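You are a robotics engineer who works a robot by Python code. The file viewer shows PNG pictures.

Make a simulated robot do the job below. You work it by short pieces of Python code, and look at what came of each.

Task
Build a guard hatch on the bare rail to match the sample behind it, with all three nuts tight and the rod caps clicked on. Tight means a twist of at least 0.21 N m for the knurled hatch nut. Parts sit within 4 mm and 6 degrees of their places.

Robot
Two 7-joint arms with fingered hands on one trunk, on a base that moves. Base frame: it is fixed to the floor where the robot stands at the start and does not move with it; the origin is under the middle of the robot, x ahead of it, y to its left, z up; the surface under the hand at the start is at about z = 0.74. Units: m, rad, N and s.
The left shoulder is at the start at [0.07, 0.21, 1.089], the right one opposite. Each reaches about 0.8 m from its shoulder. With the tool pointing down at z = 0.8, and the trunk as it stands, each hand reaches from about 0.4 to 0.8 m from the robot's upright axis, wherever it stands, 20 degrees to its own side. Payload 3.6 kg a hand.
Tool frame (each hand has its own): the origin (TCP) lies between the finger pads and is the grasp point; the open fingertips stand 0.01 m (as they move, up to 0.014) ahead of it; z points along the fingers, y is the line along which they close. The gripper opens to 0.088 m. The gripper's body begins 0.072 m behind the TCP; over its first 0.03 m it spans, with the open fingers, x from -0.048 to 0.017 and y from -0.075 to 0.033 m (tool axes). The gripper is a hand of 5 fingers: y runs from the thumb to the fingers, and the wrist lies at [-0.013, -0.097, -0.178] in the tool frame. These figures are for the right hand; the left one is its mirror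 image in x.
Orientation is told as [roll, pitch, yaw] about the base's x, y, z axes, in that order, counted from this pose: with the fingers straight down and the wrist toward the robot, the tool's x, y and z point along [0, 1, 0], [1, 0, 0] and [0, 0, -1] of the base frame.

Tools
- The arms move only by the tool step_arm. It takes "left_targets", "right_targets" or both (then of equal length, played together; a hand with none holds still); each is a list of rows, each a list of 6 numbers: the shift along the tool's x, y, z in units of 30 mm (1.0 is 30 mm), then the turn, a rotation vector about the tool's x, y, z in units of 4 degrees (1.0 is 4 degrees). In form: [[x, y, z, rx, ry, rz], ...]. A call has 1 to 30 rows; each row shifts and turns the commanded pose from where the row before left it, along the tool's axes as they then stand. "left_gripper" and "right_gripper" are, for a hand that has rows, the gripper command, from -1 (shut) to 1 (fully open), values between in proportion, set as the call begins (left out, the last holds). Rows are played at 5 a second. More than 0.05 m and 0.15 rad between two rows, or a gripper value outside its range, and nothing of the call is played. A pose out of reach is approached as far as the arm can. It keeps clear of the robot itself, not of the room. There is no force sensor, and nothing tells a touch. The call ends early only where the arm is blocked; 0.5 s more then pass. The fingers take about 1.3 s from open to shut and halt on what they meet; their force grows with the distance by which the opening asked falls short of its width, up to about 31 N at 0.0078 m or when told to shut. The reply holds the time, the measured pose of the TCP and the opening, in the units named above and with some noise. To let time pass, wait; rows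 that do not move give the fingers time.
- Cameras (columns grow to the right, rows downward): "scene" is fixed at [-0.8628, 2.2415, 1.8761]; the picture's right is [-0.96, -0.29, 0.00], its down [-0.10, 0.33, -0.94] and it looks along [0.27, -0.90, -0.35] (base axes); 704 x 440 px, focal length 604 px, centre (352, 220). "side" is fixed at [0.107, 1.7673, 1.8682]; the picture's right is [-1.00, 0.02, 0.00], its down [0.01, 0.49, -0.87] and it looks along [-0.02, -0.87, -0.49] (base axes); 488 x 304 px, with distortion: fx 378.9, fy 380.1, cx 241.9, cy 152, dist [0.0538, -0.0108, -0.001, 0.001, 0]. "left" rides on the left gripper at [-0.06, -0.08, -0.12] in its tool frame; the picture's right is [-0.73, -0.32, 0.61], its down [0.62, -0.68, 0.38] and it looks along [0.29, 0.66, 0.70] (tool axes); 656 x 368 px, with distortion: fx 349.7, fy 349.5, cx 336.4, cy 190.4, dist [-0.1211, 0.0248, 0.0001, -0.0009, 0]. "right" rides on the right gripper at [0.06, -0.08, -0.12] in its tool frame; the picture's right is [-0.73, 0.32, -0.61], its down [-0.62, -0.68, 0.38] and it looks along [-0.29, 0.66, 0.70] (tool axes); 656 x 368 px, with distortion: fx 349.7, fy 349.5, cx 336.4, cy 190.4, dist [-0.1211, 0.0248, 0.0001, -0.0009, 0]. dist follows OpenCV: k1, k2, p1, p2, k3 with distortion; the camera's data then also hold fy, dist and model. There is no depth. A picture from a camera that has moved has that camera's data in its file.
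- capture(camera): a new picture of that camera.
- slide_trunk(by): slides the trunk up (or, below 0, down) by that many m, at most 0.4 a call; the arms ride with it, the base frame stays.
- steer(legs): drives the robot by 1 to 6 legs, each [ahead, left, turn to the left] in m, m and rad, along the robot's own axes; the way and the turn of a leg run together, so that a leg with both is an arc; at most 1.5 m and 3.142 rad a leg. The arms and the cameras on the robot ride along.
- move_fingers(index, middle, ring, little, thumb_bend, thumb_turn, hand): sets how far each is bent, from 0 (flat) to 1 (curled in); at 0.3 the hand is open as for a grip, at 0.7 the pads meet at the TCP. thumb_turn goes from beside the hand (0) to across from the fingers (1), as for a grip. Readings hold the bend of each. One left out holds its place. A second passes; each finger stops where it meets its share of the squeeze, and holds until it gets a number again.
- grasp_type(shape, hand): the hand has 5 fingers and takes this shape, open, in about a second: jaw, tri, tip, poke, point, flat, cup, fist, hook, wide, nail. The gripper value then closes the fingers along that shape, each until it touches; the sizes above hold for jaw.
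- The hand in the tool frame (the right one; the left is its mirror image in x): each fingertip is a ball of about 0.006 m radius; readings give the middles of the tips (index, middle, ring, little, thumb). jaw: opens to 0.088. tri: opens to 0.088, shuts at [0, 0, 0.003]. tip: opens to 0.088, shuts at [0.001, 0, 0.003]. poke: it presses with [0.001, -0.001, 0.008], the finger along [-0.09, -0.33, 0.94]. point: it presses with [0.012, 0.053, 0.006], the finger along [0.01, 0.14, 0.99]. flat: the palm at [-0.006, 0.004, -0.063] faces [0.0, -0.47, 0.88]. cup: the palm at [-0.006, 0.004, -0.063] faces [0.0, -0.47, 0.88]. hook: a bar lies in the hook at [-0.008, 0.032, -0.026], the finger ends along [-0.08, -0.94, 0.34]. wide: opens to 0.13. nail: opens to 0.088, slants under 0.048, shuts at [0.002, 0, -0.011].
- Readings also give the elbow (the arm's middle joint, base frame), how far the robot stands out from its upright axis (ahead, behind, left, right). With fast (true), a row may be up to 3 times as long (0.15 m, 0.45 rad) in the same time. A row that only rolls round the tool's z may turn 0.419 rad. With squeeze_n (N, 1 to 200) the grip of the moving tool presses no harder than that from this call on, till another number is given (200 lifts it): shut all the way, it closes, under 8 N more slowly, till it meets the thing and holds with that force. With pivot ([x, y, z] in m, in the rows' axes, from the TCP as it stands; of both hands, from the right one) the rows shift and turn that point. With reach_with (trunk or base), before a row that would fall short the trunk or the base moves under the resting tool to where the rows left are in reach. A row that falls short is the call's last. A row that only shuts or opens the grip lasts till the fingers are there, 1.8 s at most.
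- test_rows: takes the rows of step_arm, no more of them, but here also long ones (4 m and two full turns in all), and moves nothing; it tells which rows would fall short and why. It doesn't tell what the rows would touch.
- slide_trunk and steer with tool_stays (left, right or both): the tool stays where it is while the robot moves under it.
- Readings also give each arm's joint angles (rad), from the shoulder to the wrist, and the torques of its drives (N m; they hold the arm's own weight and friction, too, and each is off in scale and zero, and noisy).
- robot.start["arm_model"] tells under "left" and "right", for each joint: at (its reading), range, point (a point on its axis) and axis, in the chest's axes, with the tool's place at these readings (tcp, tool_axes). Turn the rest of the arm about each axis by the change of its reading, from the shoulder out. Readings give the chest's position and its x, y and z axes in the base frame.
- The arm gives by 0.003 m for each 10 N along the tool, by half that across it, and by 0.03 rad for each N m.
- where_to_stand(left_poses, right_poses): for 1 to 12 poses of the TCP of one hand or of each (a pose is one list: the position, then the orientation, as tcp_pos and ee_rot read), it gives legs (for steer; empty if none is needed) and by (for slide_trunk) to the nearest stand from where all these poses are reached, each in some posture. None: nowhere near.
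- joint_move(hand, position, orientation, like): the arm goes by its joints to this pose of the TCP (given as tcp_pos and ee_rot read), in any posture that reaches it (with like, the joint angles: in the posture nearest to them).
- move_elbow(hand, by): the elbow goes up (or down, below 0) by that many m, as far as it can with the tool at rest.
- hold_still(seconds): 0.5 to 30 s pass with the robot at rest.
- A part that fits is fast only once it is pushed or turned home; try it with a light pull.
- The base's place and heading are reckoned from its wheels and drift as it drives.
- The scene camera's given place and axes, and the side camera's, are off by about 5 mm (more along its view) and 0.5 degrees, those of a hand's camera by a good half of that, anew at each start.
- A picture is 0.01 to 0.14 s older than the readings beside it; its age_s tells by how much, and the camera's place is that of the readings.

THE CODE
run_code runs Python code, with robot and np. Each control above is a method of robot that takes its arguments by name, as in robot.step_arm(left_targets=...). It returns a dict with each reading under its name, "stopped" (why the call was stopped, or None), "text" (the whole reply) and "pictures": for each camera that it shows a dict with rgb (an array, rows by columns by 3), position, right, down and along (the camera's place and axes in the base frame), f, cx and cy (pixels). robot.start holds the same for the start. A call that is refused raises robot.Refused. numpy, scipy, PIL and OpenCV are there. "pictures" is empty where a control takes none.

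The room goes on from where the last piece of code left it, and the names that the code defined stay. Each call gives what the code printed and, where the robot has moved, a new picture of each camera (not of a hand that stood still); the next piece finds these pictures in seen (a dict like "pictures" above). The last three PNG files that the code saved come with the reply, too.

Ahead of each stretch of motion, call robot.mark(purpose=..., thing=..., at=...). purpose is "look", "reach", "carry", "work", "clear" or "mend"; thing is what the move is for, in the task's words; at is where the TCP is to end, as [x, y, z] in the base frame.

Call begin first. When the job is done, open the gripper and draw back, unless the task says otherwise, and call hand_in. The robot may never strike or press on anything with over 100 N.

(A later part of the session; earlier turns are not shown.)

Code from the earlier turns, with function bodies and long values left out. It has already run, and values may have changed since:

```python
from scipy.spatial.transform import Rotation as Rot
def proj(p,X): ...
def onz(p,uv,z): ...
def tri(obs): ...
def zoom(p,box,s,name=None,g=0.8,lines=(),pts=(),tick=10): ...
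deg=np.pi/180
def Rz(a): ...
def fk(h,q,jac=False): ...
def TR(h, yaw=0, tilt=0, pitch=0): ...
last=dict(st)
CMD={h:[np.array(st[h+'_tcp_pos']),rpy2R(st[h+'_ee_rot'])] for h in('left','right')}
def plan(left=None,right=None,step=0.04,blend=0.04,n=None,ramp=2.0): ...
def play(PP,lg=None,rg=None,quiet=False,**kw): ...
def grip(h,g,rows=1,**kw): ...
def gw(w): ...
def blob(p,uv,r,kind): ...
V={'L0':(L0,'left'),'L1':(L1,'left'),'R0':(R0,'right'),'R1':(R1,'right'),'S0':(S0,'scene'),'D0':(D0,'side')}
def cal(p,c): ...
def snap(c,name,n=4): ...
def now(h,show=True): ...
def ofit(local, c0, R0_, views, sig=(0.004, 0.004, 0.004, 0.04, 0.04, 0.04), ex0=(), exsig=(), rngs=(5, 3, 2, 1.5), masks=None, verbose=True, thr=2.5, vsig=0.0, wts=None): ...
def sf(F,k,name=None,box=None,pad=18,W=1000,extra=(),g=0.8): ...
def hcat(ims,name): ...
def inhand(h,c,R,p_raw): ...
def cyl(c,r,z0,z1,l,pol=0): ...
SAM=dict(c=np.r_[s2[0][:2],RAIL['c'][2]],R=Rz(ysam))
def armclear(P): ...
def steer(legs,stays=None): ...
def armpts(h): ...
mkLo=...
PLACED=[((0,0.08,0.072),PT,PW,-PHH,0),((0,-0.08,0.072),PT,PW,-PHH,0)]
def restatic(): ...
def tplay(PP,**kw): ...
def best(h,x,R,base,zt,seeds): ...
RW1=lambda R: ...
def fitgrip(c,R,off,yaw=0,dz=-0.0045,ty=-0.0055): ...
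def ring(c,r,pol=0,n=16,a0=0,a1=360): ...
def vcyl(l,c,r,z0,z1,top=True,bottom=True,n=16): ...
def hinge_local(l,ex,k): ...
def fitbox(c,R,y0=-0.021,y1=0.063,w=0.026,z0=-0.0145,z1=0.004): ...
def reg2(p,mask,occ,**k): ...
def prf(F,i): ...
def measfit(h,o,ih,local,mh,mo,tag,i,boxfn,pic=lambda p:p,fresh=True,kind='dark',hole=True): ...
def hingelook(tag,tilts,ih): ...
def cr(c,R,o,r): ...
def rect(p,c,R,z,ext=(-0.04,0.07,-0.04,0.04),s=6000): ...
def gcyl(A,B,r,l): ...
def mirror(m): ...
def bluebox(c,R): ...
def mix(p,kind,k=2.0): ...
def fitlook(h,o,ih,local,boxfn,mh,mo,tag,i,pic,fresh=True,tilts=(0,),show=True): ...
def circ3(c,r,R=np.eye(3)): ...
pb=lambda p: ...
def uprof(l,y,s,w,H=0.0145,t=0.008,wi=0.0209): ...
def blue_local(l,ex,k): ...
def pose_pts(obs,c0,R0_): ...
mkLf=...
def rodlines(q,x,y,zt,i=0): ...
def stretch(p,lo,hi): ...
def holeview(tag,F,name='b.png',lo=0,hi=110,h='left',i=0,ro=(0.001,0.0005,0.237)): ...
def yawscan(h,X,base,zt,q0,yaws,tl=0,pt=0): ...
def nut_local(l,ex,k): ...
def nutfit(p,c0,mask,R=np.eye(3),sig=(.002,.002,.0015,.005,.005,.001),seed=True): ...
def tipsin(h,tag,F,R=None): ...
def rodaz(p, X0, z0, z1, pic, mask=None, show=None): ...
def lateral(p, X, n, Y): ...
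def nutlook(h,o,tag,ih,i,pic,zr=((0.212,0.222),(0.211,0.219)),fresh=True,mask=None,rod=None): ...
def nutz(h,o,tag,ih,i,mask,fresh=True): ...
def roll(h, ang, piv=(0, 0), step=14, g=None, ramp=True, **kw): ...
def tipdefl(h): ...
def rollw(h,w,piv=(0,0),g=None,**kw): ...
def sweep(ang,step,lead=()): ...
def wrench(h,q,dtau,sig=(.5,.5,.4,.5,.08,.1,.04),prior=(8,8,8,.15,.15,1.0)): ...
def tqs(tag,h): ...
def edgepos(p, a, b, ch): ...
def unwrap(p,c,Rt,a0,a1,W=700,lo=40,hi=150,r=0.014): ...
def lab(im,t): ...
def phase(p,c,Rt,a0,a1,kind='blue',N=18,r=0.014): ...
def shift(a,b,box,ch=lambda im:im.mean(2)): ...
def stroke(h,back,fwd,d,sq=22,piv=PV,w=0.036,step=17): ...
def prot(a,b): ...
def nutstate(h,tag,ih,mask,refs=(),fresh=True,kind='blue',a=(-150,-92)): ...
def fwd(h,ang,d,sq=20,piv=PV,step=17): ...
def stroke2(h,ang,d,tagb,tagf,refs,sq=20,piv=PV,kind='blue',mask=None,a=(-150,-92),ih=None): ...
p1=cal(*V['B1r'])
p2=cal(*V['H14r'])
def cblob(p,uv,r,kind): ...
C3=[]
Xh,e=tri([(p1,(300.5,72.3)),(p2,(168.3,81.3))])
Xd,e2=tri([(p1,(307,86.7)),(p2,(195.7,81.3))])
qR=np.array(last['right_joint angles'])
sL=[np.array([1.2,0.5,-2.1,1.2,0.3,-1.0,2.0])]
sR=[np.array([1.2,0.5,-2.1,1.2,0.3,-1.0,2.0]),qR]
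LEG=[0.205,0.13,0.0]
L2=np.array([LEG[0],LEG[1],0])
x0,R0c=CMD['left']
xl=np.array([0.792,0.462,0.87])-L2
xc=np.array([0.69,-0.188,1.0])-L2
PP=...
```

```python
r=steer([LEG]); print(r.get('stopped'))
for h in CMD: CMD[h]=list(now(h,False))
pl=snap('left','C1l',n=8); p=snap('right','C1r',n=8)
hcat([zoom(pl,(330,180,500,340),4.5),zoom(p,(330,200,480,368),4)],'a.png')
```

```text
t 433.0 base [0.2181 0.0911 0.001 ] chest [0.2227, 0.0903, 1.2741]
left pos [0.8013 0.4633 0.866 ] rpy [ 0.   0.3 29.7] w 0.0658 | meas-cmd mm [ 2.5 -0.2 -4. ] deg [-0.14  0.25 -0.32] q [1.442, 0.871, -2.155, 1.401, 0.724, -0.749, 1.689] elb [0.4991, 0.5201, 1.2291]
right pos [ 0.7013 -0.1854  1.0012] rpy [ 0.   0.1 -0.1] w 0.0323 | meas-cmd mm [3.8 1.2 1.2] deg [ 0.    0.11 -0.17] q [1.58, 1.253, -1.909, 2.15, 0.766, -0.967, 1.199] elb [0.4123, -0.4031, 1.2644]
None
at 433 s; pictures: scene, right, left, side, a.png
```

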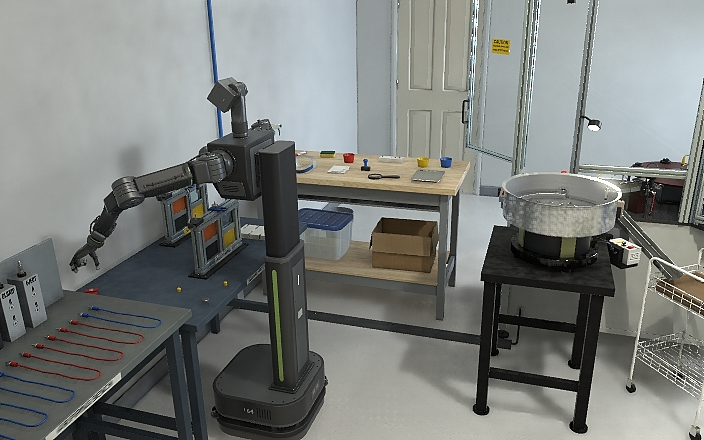

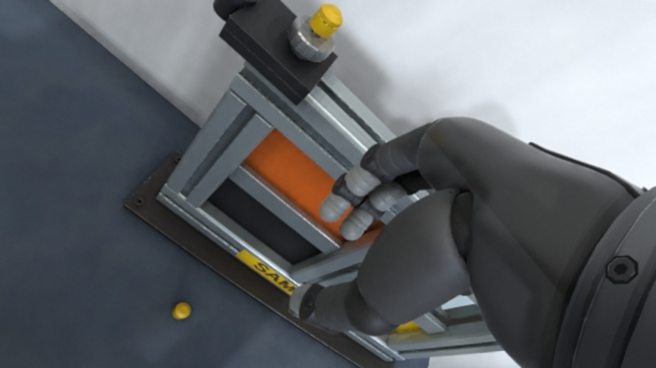

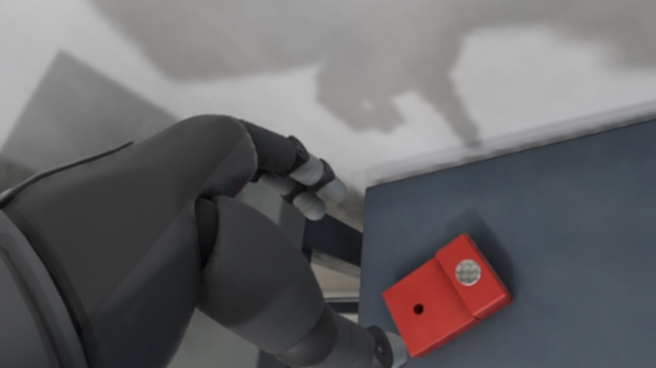

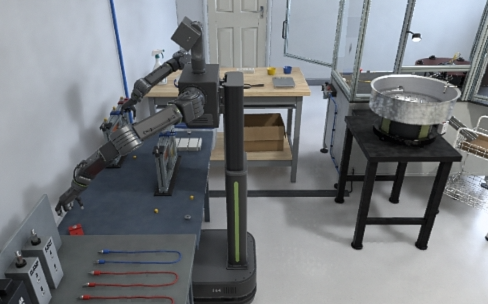

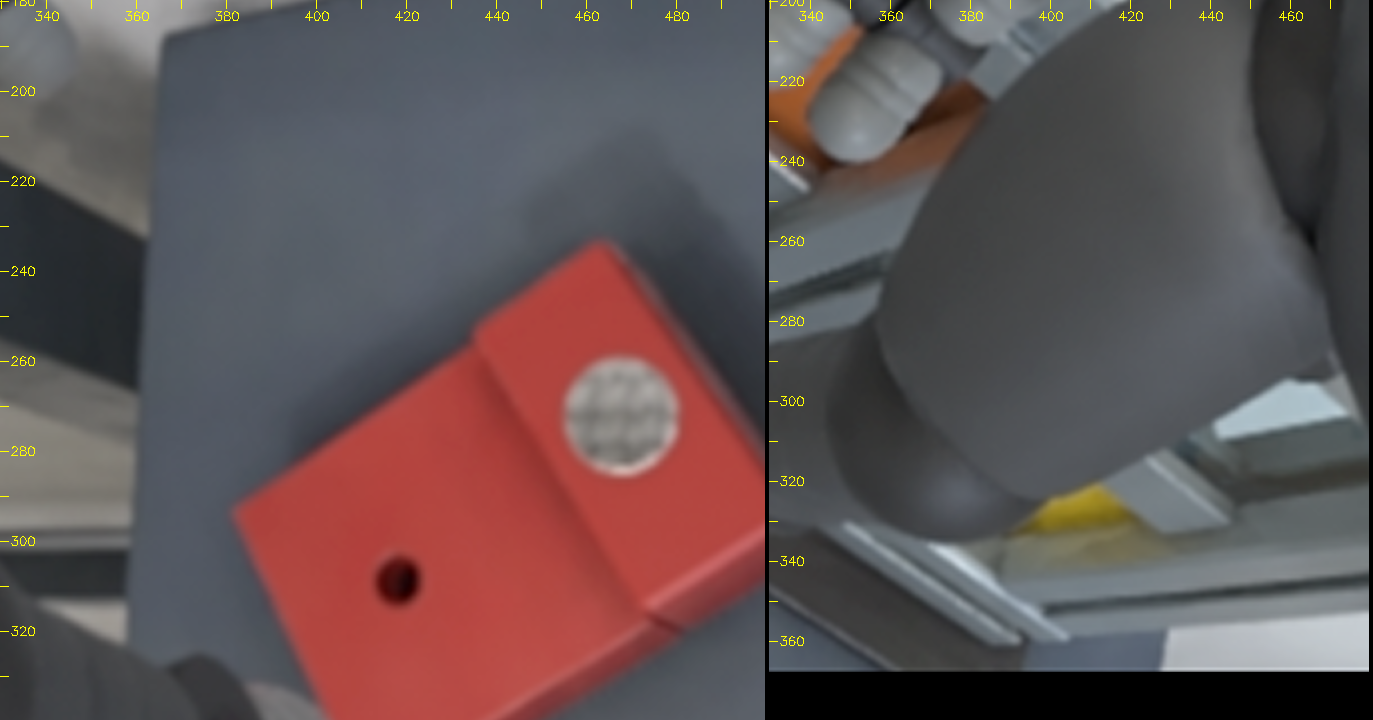

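```python
REX=[0.0178,0.0246,0.0038,0.032,0.055,0.0238,0.007,0.044,0.008]
def red_local(l,ex,k):
    y1,w,rh,yb0,yb1,wb,zb,yd,rd=ex if len(ex) else REX
    sg=[([-w+.002,y1,0],[w-.002,y1,0],0)]+ring([0,0,0],rh,n=10)+ring([0,-yd,zb],rd,n=12)+uprof(l,y1,1,w)
    sg+=[([-wb+.002,-yb1,zb],[wb-.002,-yb1,zb],0)] if l[1]>-yb1 else [([-wb+.002,-yb1,-0.0145],[wb-.002,-yb1,-0.0145],0)]
    for s in(1,-1):
        if l[0]*s<w: sg+=[([s*w,y1-.002,0],[s*w,-yb0+.008,0],0),([s*wb,-yb0-.002,zb],[s*wb,-yb1+.002,zb],0)]
        else: sg+=[([s*w,y1-.002,-0.0145],[s*w,-yb0+.002,-0.0145],0),([s*wb,-yb0-.002,-0.0145],[s*wb,-yb1+.002,-0.0145],0),([s*w,y1-.002,0],[s*w,-yb0+.002,0],0)]
    return sg
pr=lambda p:mix(p,'red',1.5)
c0=onz(pl,(418.3,308.7),0.7555); a=onz(pl,(436,255),0.7555)-onz(pl,(381.5,294),0.7555); yaw=np.arctan2(a[1],a[0])/deg+90; print(c0,yaw)
FR=ofit(red_local,c0,Rz(yaw),[pr(pl)],masks=[mkLo],sig=(.003,.003,.0005,.005,.005,.05),ex0=REX,exsig=[.002,.0003,.0003,.002,.002,.001,.002,.002,.002],rngs=(6,4,3,2,1.5),thr=1.5)
u=blob(p,(182,310),14,'yellow'); XC=onz(p,u,0.749); print(XC)
hcat([sf(FR,0,W=700,g=0.9),zoom(p,(160,290,205,335),8),zoom(p,(280,0,355,70),7)],'a.png')
```

```text
[0.7969 0.4802 0.7555] 30.686894288546505
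c [0.7968 0.4806 0.7556] rot deg [ 0.03  0.02 29.63] ex [0.0195 0.0248 0.0037 0.032  0.053  0.0242 0.0067 0.0432 0.0082] | sd mm [0.26 0.46 0.49] deg [0.28 0.27 0.3 ] [0.55 0.11 0.23 2.   0.5  0.31 0.91 0.55 0.21] [(209, 0.14)] 
[ 0.7089 -0.1878  0.749 ]
at 433 s; pictures: a.png
```

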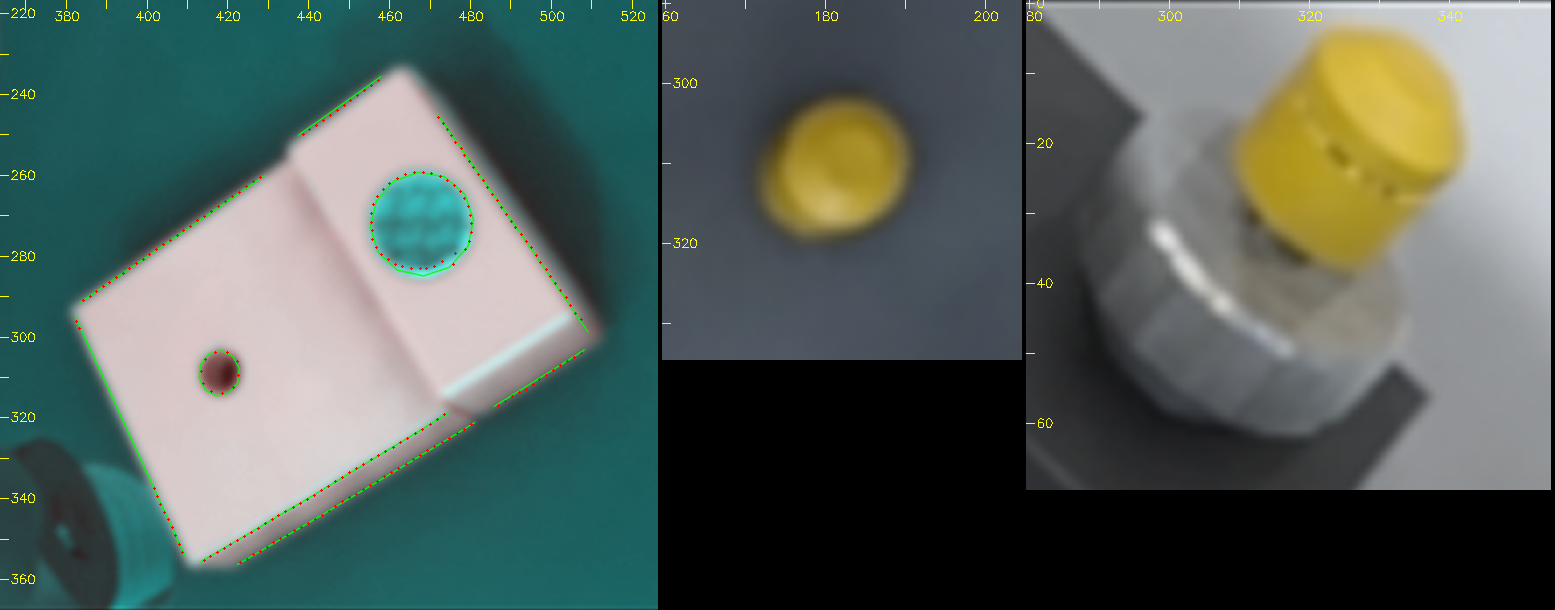

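```python
REX=[0.0195,0.0248,0.0037,0.032,0.053,0.0242,0.0067,0.0432,0.0082]
GL=fitgrip(FR['c'],Rz(29.6),(0,-0.004),dz=-0.0075,ty=-0.001)
GC=fitgrip(np.r_[XC[:2]+[-0.002,0],0.750],np.eye(3),(0,0),yaw=0,dz=0,ty=0.001)
print(GL[0],GC[0])
sR=[np.array(last['right_joint angles'])]
o=best('right',GC[0],GC[1],(0.218,0.091,0),1.274,sR); P=fk('right',o[2])[2]+[0.223,0.091,1.274]; print(armclear(P),P[3],P[5])
tplay(plan(left=[(GL[0]+[0,0,0.06],GL[1]),(GL[0]+[0,0,0.026],GL[1])],right=[(GC[0]+[-0.004,0,0.15],GC[1]),(GC[0]+[0,0,0.03],GC[1])]))
now('left');now('right'); pl=snap('left','C2l',n=8); p=snap('right','C2r',n=8)
FR2=ofit(red_local,FR['c'],FR['R'],[pr(pl)],masks=[mkLo],sig=(.003,.003,.0015,.005,.005,.03),rngs=(6,4,3,2,1.5),thr=1.5); tipsin('left','C2l',FR2,FR2['R'])
hcat([sf(FR2,0,W=700,g=0.9),zoom(p,(255,235,335,315),7)],'a.png')
```

```text
[0.7996 0.4777 0.7511] [ 0.7059 -0.1878  0.753 ]
[np.float64(0.194), np.float64(0.112)] [ 0.4422 -0.3419  1.1253] [ 0.6091 -0.2005  0.9309]
t 435.0 chest [0.222, 0.0893, 1.2757]
left pos [0.8001 0.4784 0.7765] rpy [-0.1  0.  29.7] w 0.0658 | meas-cmd mm [ 0.5  0.7 -0.6] deg [-0.05 -0.03  0.14] q [1.189, 0.724, -2.122, 1.061, 0.63, -0.553, 1.782] elb [0.5112, 0.4835, 1.1715]
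right pos [ 0.7029 -0.1866  0.7836] rpy [ 0.2 -0.1 -0.2] w 0.0324 | meas-cmd mm [-3.   1.2  0.6] deg [ 0.23 -0.11 -0.17] q [1.035, 0.942, -1.915, 1.635, 0.166, -0.649, 1.641] elb [0.4577, -0.3539, 1.1622]
left cam-implied [0.8009 0.4776 0.7761] -cmd mm [ 1.3 -0.1 -0.9] deg [-0.17 -0.14  0.28]
right cam-implied [ 0.7032 -0.1867  0.7832] -cmd mm [-2.8  1.1  0.2] deg [ 0.24 -0.12 -0.07]
c [0.7978 0.4802 0.7553] rot deg [-0.2   0.18 29.4 ] ex [] | sd mm [0.14 0.17 0.34] deg [0.24 0.24 0.21] [] [(239, 0.22)] 
[[40.9, -11.8, 16.7], [41.1, 3.0, 18.2], [-38.8, -4.7, 18.8]]
at 435 s; pictures: scene, right, left, side, a.png
```

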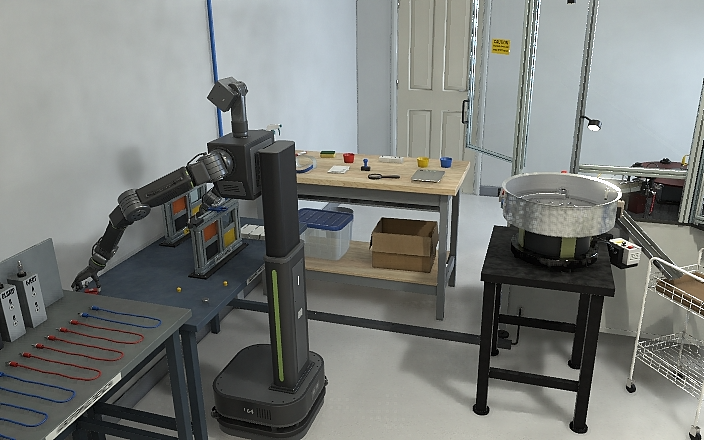

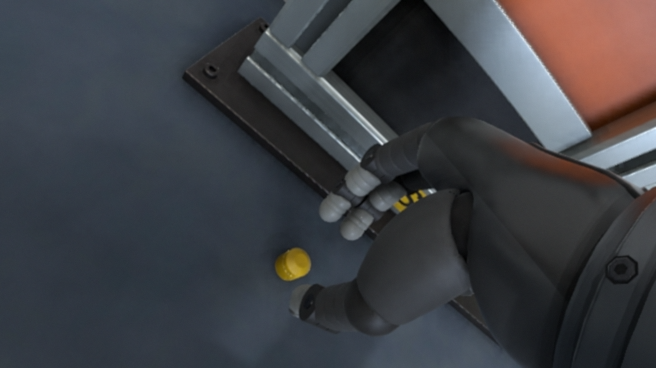

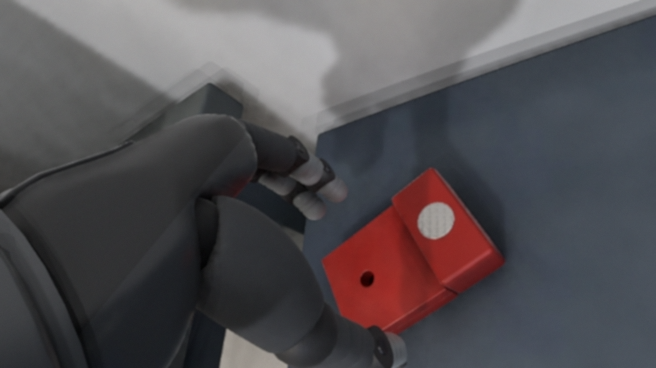

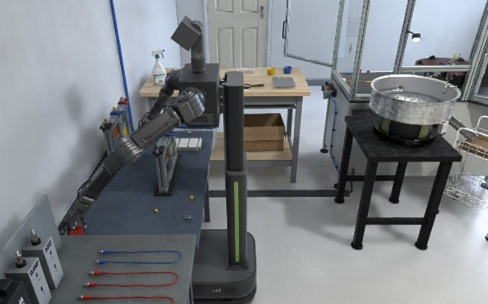

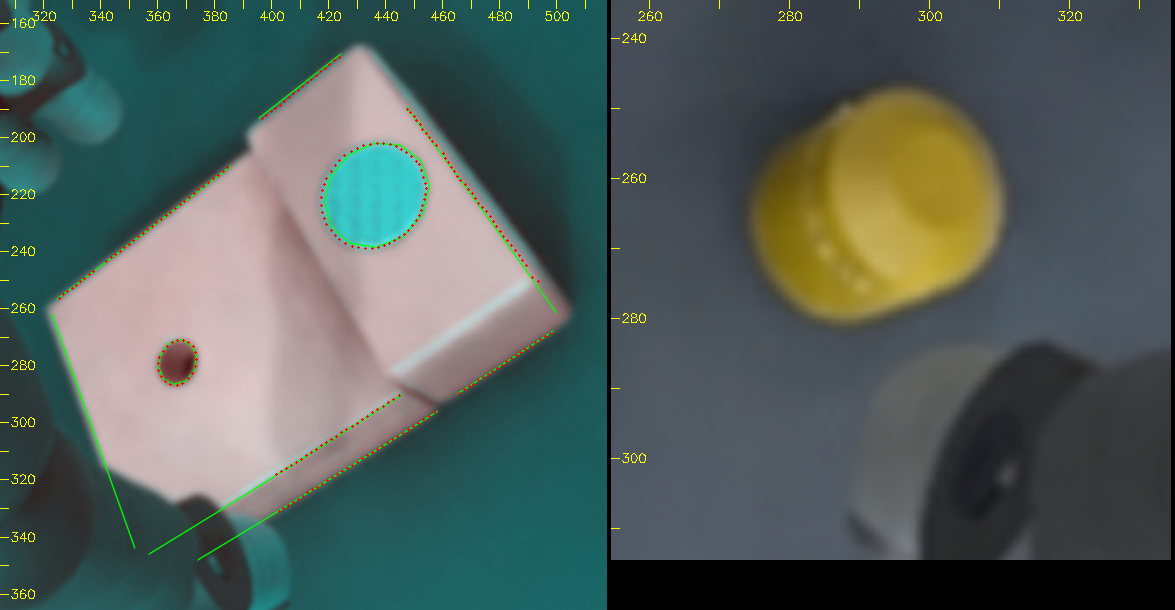

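```python
CEX=[0.0072,0.014]
def cap_local(l,ex,k):
    r,h=ex if len(ex) else CEX      # origin: bottom centre
    a=np.arctan2(l[1],l[0])/deg
    return cyl(np.array([0,0]),r,0.001,h-0.001,l)+ring([0,0,h],r,n=8,a0=a+100,a1=a+260)+ring([0,0,0],r,n=8,a0=a-80,a1=a+80)
def py(p):
    im=p['rgb'].astype(np.float32); f=((im[...,0]+im[...,1])/2-im[...,2])/(im.mean(2)+30)
    q=dict(p); q['rgb']=np.repeat(np.clip(60+160*f,0,255)[...,None],3,2).astype(np.uint8); return q
ims=[]
for t,uv in (('C2r',(293,264)),('B3l',(345,22)),('B0l',(380,209))):
    q=cal(*V[t]); u=blob(q,uv,24 if t=='C2r' else 19,'yellow'); c0=onz(q,u,0.749)*[1,1,0]+[0,0,0.7415]
    F=ofit(cap_local,c0,np.eye(3),[py(q)],sig=(.003,.003,.0003,.003,.003,.001),ex0=CEX,exsig=[.001,.003],rngs=(4,3,2,1.5),thr=1.5); ims.append(sf(F,0,W=450,g=1.0,pad=8))
    if t=='C2r': FC2=F
hcat(ims,'a.png'); tipsin('right','C2r',FC2)
```

```text
c [ 0.7088 -0.1882  0.7415] rot deg [-0.  0. -0.] ex [0.0078 0.0113] | sd mm [0.39 0.29 0.3 ] deg [0.17 0.17 0.06] [0.25 1.01] [(40, 0.17)] 
c [0.4864 0.3181 0.7415] rot deg [ 0. -0. -0.] ex [0.007  0.0133] | sd mm [0.86 0.67 0.3 ] deg [0.17 0.17 0.06] [0.27 0.75] [(30, 0.36)] 
c [0.3283 0.2144 0.7415] rot deg [-0. -0.  0.] ex [0.0073 0.013 ] | sd mm [0.49 0.7  0.3 ] deg [0.17 0.17 0.06] [0.42 1.5 ] [(22, 0.13)] 
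[[17.6, 8.6, 39.2], [17.8, -5.6, 37.2], [-28.9, 1.9, 38.7]]
at 435 s; pictures: a.png
```

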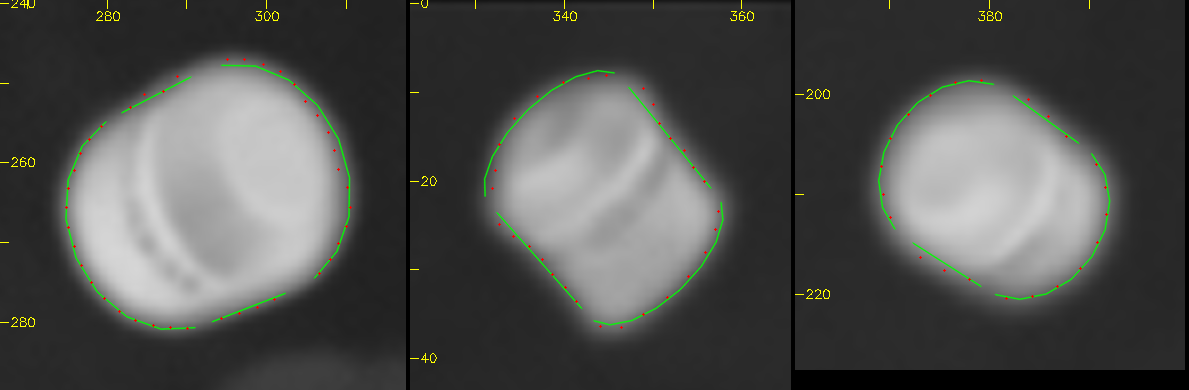

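```python
xl,Rl=CMD['left']; xr,Rr=CMD['right']
tr=xr+[0.0042,-0.0012,-0.0302]
tplay(plan(left=[(xl+FR2['R']@[0,0.0003,-0.0252],Rl)],right=[(xr+[0.0042,-0.0012,-0.008],Rr),(tr,Rr)],n=5,blend=0.005))
now('left');now('right'); pl=snap('left','C3l',n=8); p=snap('right','C3r',n=8)
FR3=ofit(red_local,FR2['c'],FR2['R'],[pr(pl)],masks=[mkLo],sig=(.003,.003,.0015,.005,.005,.03),rngs=(6,4,3,2,1.5),thr=1.5); tipsin('left','C3l',FR3,FR3['R'])
def py(p):
    im=p['rgb'].astype(np.float32); f=((im[...,0]+im[...,1])/2-im[...,2])
    q=dict(p); q['rgb']=np.repeat(np.clip(50+1.4*f,0,255)[...,None],3,2).astype(np.uint8); return q
u=blob(p,proj(p,FC2['c']+[0,0,0.0075])[0],28,'yellow'); c0=onz(p,u,0.749)*[1,1,0]+[0,0,0.7415]
FC3=ofit(cap_local,c0,np.eye(3),[py(p)],sig=(.003,.003,.0003,.003,.003,.001),ex0=[0.007,0.0133],exsig=[.001,.002],rngs=(4,3,2,1.5),thr=1.5); tipsin('right','C3r',FC3)
hcat([sf(FR3,0,W=600,g=0.9),sf(FC3,0,W=450,g=1.0,pad=8),zoom(p,(270,190,380,330),4)],'a.png')
```

```text
t 436.6 chest [0.2214, 0.0905, 1.2735]
left pos [0.7977 0.4796 0.7526] rpy [-0.1  0.  29.7] w 0.0658 | meas-cmd mm [-1.7  1.8  0.7] deg [-0.05 -0.03  0.14] q [1.124, 0.675, -2.103, 0.958, 0.62, -0.506, 1.792] elb [0.5107, 0.4733, 1.1515]
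right pos [ 0.7093 -0.1888  0.7512] rpy [ 0.2 -0.1 -0.2] w 0.0324 | meas-cmd mm [-0.8  0.2 -1.6] deg [ 0.23 -0.11 -0.17] q [0.988, 0.873, -1.922, 1.503, 0.11, -0.586, 1.705] elb [0.4593, -0.3365, 1.1451]
left cam-implied [0.7978 0.4796 0.7515] -cmd mm [-1.6  1.7 -0.4] deg [-0.07  0.01  0.18]
right cam-implied [ 0.7103 -0.1887  0.7519] -cmd mm [ 0.2  0.3 -0.9] deg [ 0.13 -0.17 -0.08]
c [0.7975 0.4798 0.7538] rot deg [-0.09  0.34 29.25] ex [] | sd mm [0.17 0.15 0.4 ] deg [0.27 0.25 0.24] [] [(165, 0.2)] 
[[39.8, -8.3, -6.4], [40.0, 6.5, -4.9], [-40.0, -1.3, -4.4]]
c [ 0.7099 -0.1883  0.7415] rot deg [ 0.  0. -0.] ex [0.0074 0.0117] | sd mm [0.34 0.25 0.3 ] deg [0.17 0.17 0.06] [0.18 0.63] [(44, 0.13)] 
[[23.7, 6.6, 7.9], [23.9, -7.6, 5.9], [-22.8, -0.1, 7.4]]
at 437 s; pictures: scene, right, left, side, a.png
```

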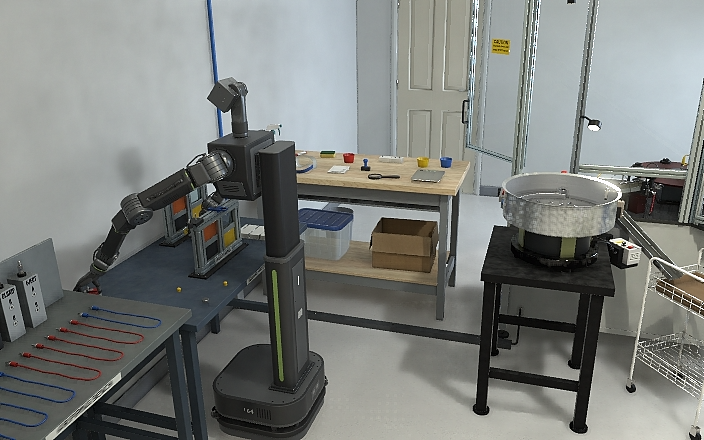

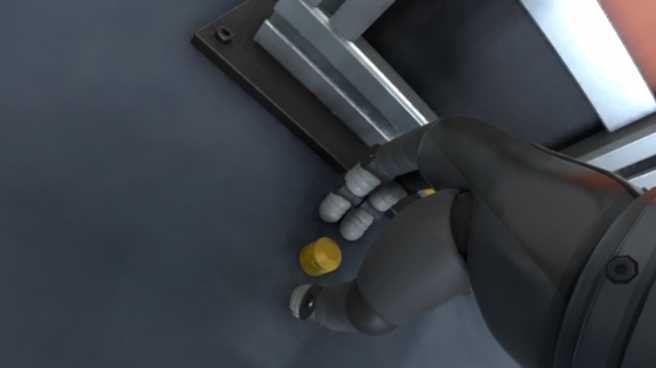

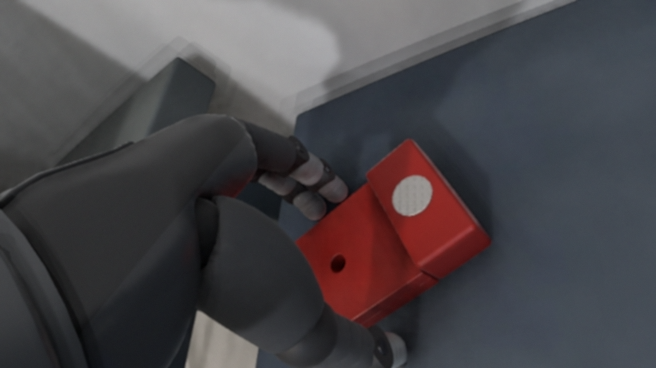

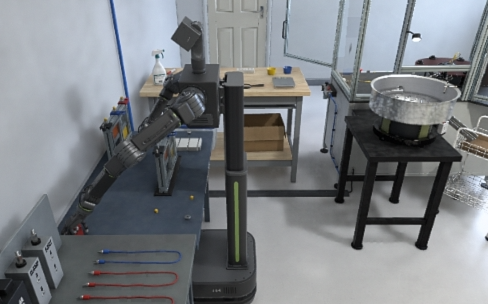

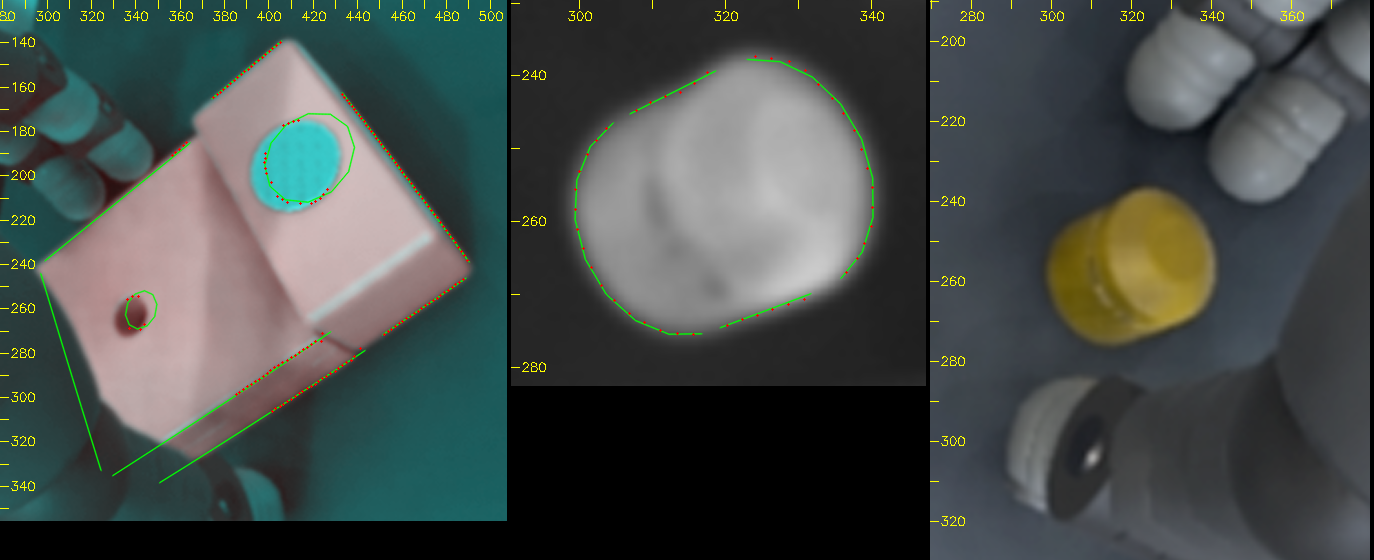

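```python
REX=[0.0195,0.0248,0.0037,0.032,0.0535,0.0242,0.0067,0.0432,0.0082]
def red_local(l,ex,k):
    y1,w,rh,yb0,yb1,wb,zb,yd,rd=ex if len(ex) else REX
    sg=[([-w+.002,y1,0],[w-.002,y1,0],0)]+ring([0,0,0],rh,n=10)+ring([0,-yd,zb],rd,n=12)+uprof(l,y1,1,w)
    sg+=[([-wb+.003,-yb1,zb],[wb-.003,-yb1,zb],0)] if l[1]>-yb1+0.01 else [([-wb+.003,-yb1,-0.0145],[wb-.003,-yb1,-0.0145],0)] if l[1]<-yb1-0.03 else []
    for s in(1,-1):
        if l[0]*s<w: sg+=[([s*w,y1-.002,0],[s*w,-yb0+.008,0],0),([s*wb,-yb0-.002,zb],[s*wb,-yb1+.002,zb],0)]
        else: sg+=[([s*w,y1-.002,-0.0145],[s*w,-yb0+.002,-0.0145],0),([s*wb,-yb0-.002,-0.0145],[s*wb,-yb1+.002,-0.0145],0),([s*w,y1-.002,0],[s*w,-yb0+.002,0],0)]
    return sg
pa,pb2,pc2=cal(*V['C1l']),cal(*V['C2l']),pl
FRR=ofit(red_local,onz(pl,(337.7,264),0.7555),FR2['R'],[pr(pa),pr(pb2),pr(pc2)],masks=[mkLo]*3,sig=(.002,.002,.0005,.004,.004,.02),ex0=REX,exsig=[.001,.0003,.0003,.001,.001,.001,.002,.001,.001],vsig=0.0015,rngs=(5,3,2,1.5),thr=1.5)
REX=list(FRR['ex'])
FR3=dict(c=FRR['c']+FRR['voff'][2],R=FRR['R']); tipsin('left','C3l',FR3,FR3['R'])
hcat([sf(FRR,k,W=520,g=0.9) for k in range(3)],'a.png')
```

```text
c [0.7966 0.4805 0.7555] rot deg [-0.19  0.39 29.36] ex [0.0197 0.0247 0.0038 0.032  0.0535 0.0241 0.0067 0.0427 0.0083] | sd mm [0.81 0.89 0.47] deg [0.21 0.19 0.21] [0.4  0.14 0.1  1.   1.   0.18 0.29 0.28 0.07] [(177, 0.18), (201, 0.15), (167, 0.22)] ('voff', array([ 0.2, -0.3,  0.6,  1.1, -0.5,  0. , -0.7,  0.7, -0.6]))
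[[40.4, -10.4, -7.5], [40.6, 4.4, -6.0], [-39.4, -3.2, -5.6]]
at 437 s; pictures: a.png
```

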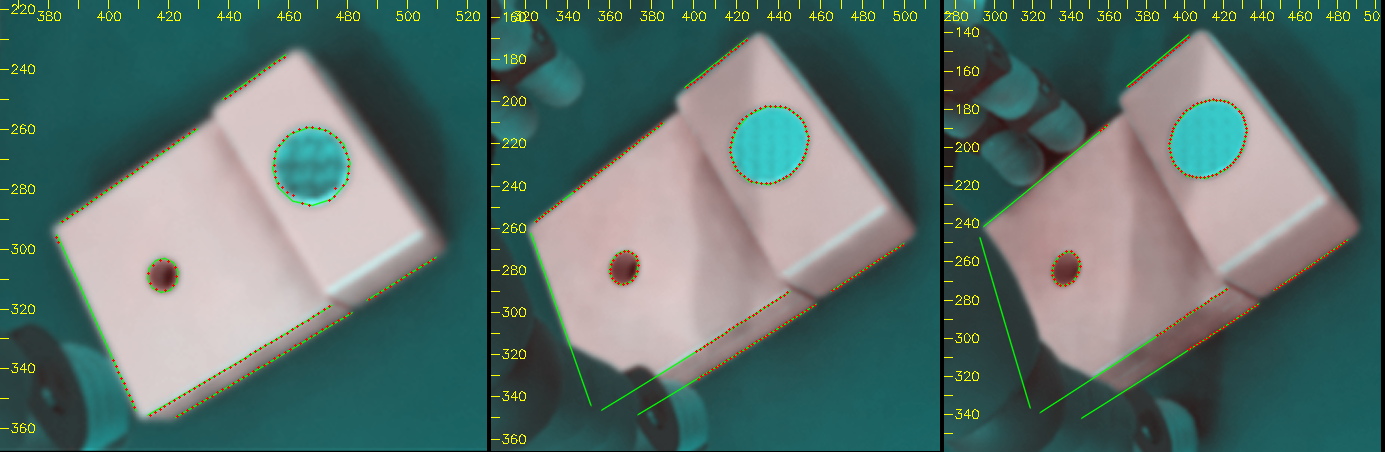

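```python
xl,Rl=CMD['left']
play({'left':[(xl+[0,0,-0.0008],Rl),(xl+[0,0,-0.001],Rl)]},lg=-1,squeeze_n=20,quiet=True)
grip('right',-1,squeeze_n=9)
now('left');now('right'); pl=snap('left','C4l',n=8); p=snap('right','C4r',n=8)
FR4=ofit(red_local,FR3['c'],FR3['R'],[pr(pl)],masks=[mkLf],sig=(.002,.002,.002,.03,.03,.03),rngs=(6,4,3,2,1.5),thr=1.5); tipsin('left','C4l',FR4,FR4['R']); print(last['left_width'],last['right_fingertips'])
hcat([sf(FR4,0,W=600,g=0.9),zoom(p,(280,200,370,310),5.5)],'a.png')
```

```text
t 440.2 chest [0.2213, 0.0904, 1.2735]
right pos [ 0.7092 -0.1889  0.7511] rpy [ 0.2 -0.1 -0.2] w 0.0074 | meas-cmd mm [-0.9  0.1 -1.7] deg [ 0.23 -0.11 -0.17] q [0.988, 0.873, -1.922, 1.503, 0.11, -0.586, 1.705] elb [0.4593, -0.3365, 1.1451]
left cam-implied [0.7981 0.4801 0.7511] -cmd mm [-1.4  2.3  0.2] deg [-0.06  0.04  0.18]
right cam-implied [ 0.7103 -0.1888  0.7518] -cmd mm [ 0.2  0.2 -1. ] deg [ 0.11 -0.17 -0.08]
c [0.7963 0.482  0.7549] rot deg [ 0.19  1.   28.64] ex [] | sd mm [0.17 0.16 0.3 ] deg [0.41 0.37 0.32] [] [(212, 0.17)] 
[[28.4, -9.6, -6.0], [27.8, 5.5, -6.3], [-27.0, -3.1, -7.6]]
0.0393 [[0.0083, 0.0106, 0.0032], [-0.0079, 0.0076, 0.0027], [-0.021, -0.0059, -0.0508], [-0.0298, -0.0074, -0.056], [0.0001, -0.0088, 0.0021]]
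at 440 s; pictures: scene, right, left, side, a.png
```

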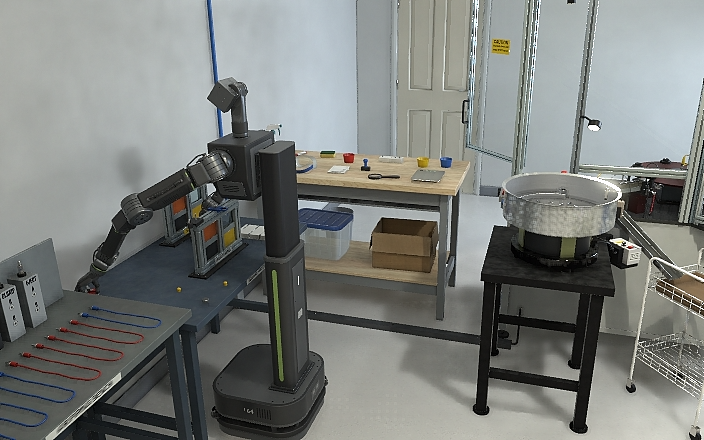

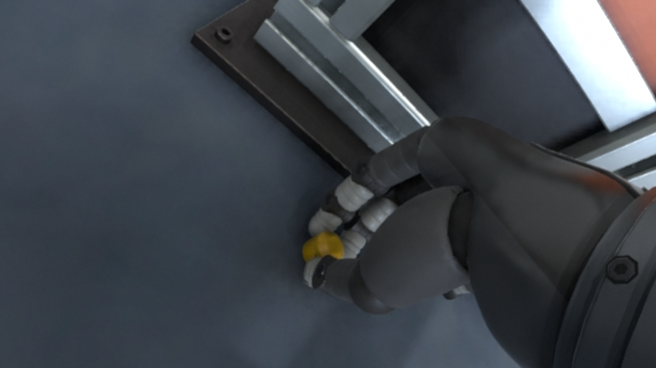

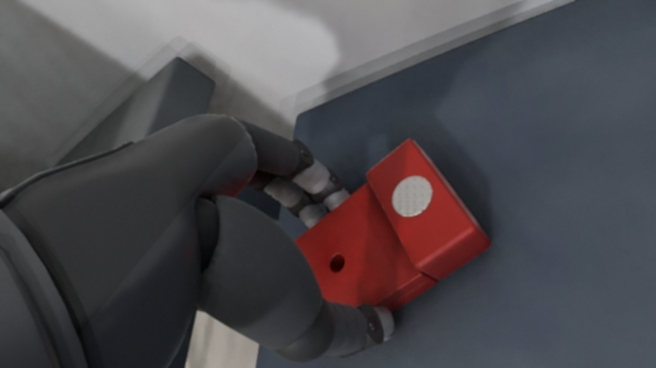

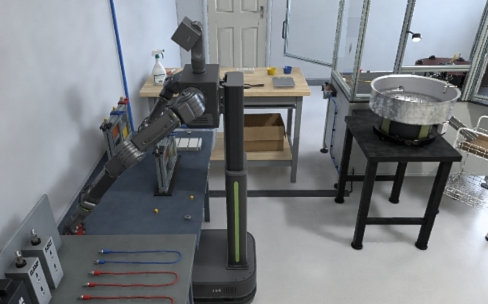

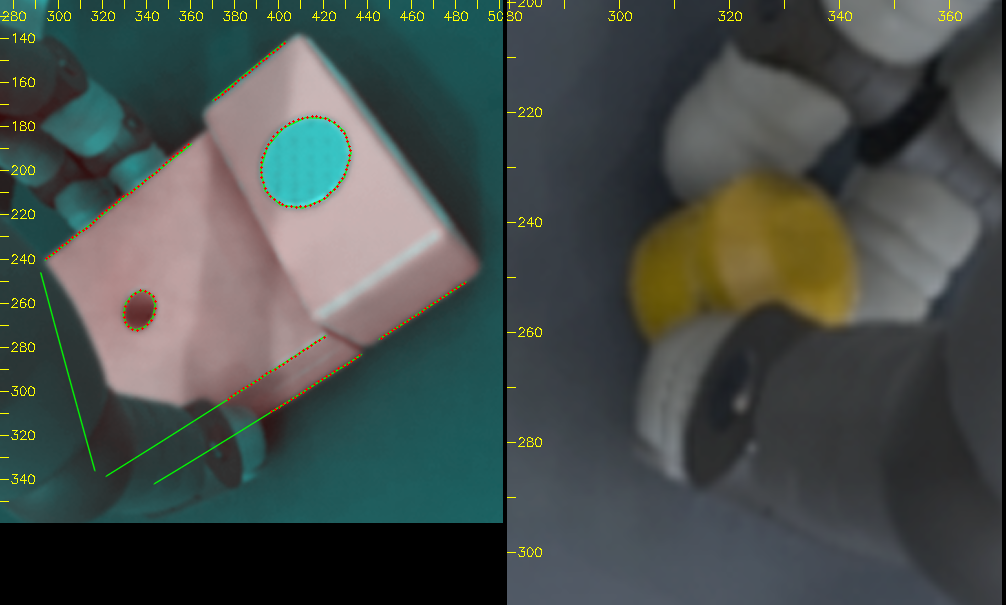

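```python
ihR=inhand('left',FR4['c'],FR4['R'],V['C4l'][0]); print(ihR[0])
LEG=[-0.215,-0.13,0.0]; L2=np.array([LEG[0],LEG[1],0])
robot.mark(purpose='carry',thing='yellow rod cap and red latch',at=[0.476,-0.007,1.05])
xl,Rl=CMD['left']; xr,Rr=CMD['right']
tl=np.array([0.466,0.195,1.08])-L2; tr=np.array([0.468,-0.007,1.075])-L2
PP=plan(left=[(xl+[0,-0.003,0.07],Rl),(np.array([0.75,0.43,0.93]),TR('left',0)),(tl,TR('left',-75))],right=[(xr+[-0.005,0,0.08],Rr),(np.array([0.68,-0.15,1.06]),TR('right',0)),(tr,TR('right',0))])
print(len(PP['left'])); tplay(PP)
pl=snap('left','C5l',n=8); p=snap('right','C5r',n=8)
hcat([zoom(pl,(280,120,510,340),2.6),zoom(p,(280,200,370,310),5.5)],'a.png')
```

```text
[ 0.0025 -0.0006 -0.0038]
19
t 445.3 chest [0.2215, 0.0916, 1.2725]
left pos [0.6802 0.3265 1.0797] rpy [ -0.2   0.  -74.9] w 0.0388 | meas-cmd mm [-0.8  1.5 -0.3] deg [-0.04  0.17  0.06] q [1.829, 1.215, -1.927, 1.901, 2.079, -0.948, -0.82] elb [0.4204, 0.5779, 1.2967]
right pos [0.6818 0.1255 1.077 ] rpy [ 0.1 -0.1 -0.2] w 0.008 | meas-cmd mm [-1.2  2.5  2. ] deg [ 0.11 -0.11 -0.17] q [1.974, 0.188, -2.014, 1.99, 1.127, -1.243, 1.934] elb [0.5764, -0.1529, 1.3844]
at 445 s; pictures: scene, right, left, side, a.png
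```

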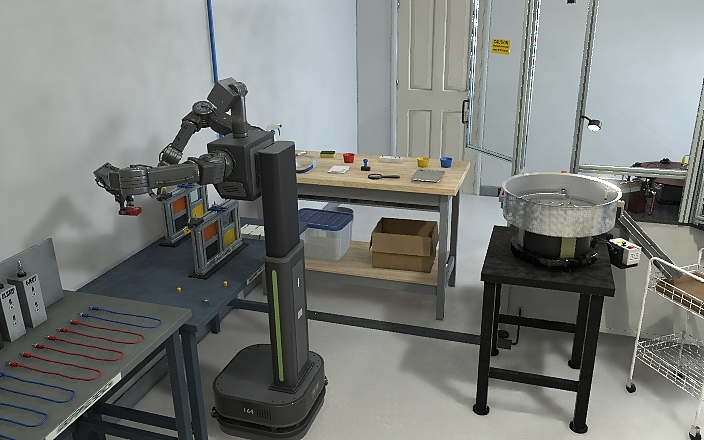

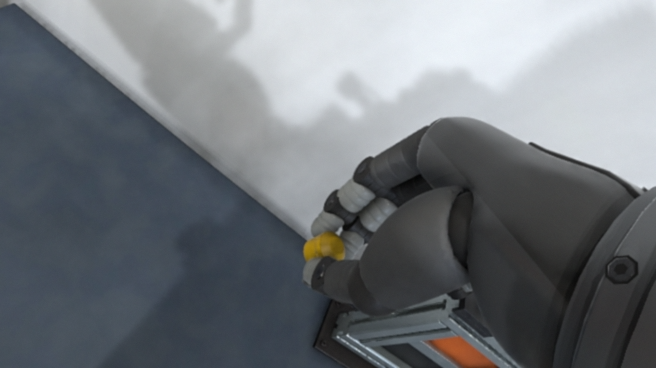

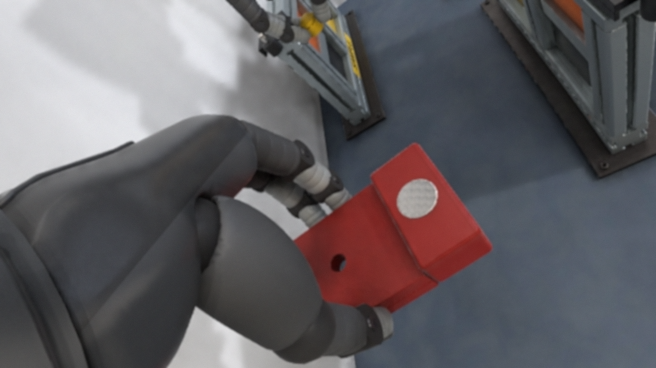

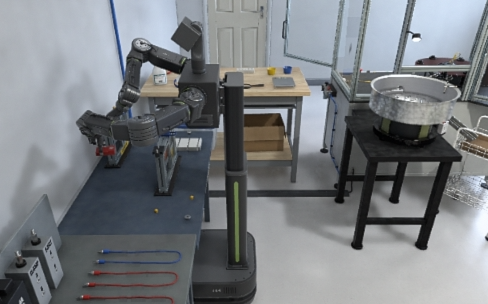

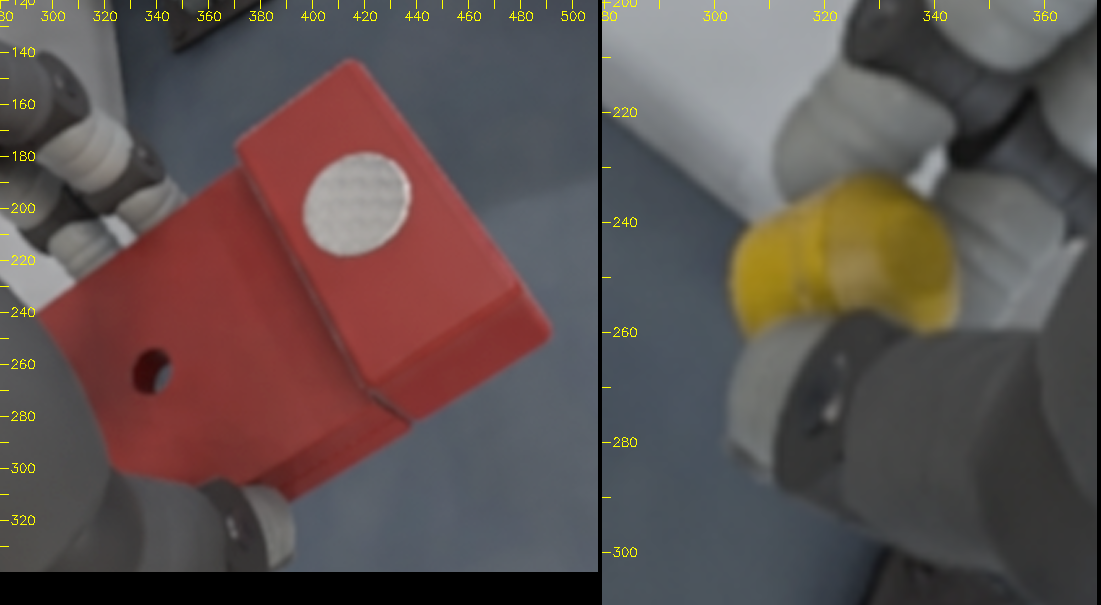

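```python
r=steer([LEG]); print(r.get('stopped'))
for h in CMD: CMD[h]=list(now(h,False))
pl=snap('left','C6l',n=12); p=snap('right','C6r',n=12)
hcat([zoom(pl,(270,0,390,130),5),zoom(p,(220,200,370,340),4.6)],'a.png')
```

```text
t 447.5 base [ 0.0017 -0.0406  0.007 ] chest [0.006, -0.0407, 1.2724]
left pos [0.4604 0.1997 1.081 ] rpy [  0.    0.1 -74.4] w 0.039 | meas-cmd mm [-2.8  3.7  1. ] deg [0.06 0.02 0.23] q [1.831, 1.216, -1.927, 1.902, 2.077, -0.946, -0.819] elb [0.1979, 0.4497, 1.2983]
right pos [ 0.4653 -0.0032  1.0773] rpy [ 0.1 -0.3  0.4] w 0.0087 | meas-cmd mm [-1.1  2.8  2.3] deg [ 0.06 -0.34  0.06] q [1.976, 0.188, -2.014, 1.991, 1.127, -1.243, 1.934] elb [0.358, -0.2814, 1.3823]
None
at 448 s; pictures: scene, right, left, side, a.png
```

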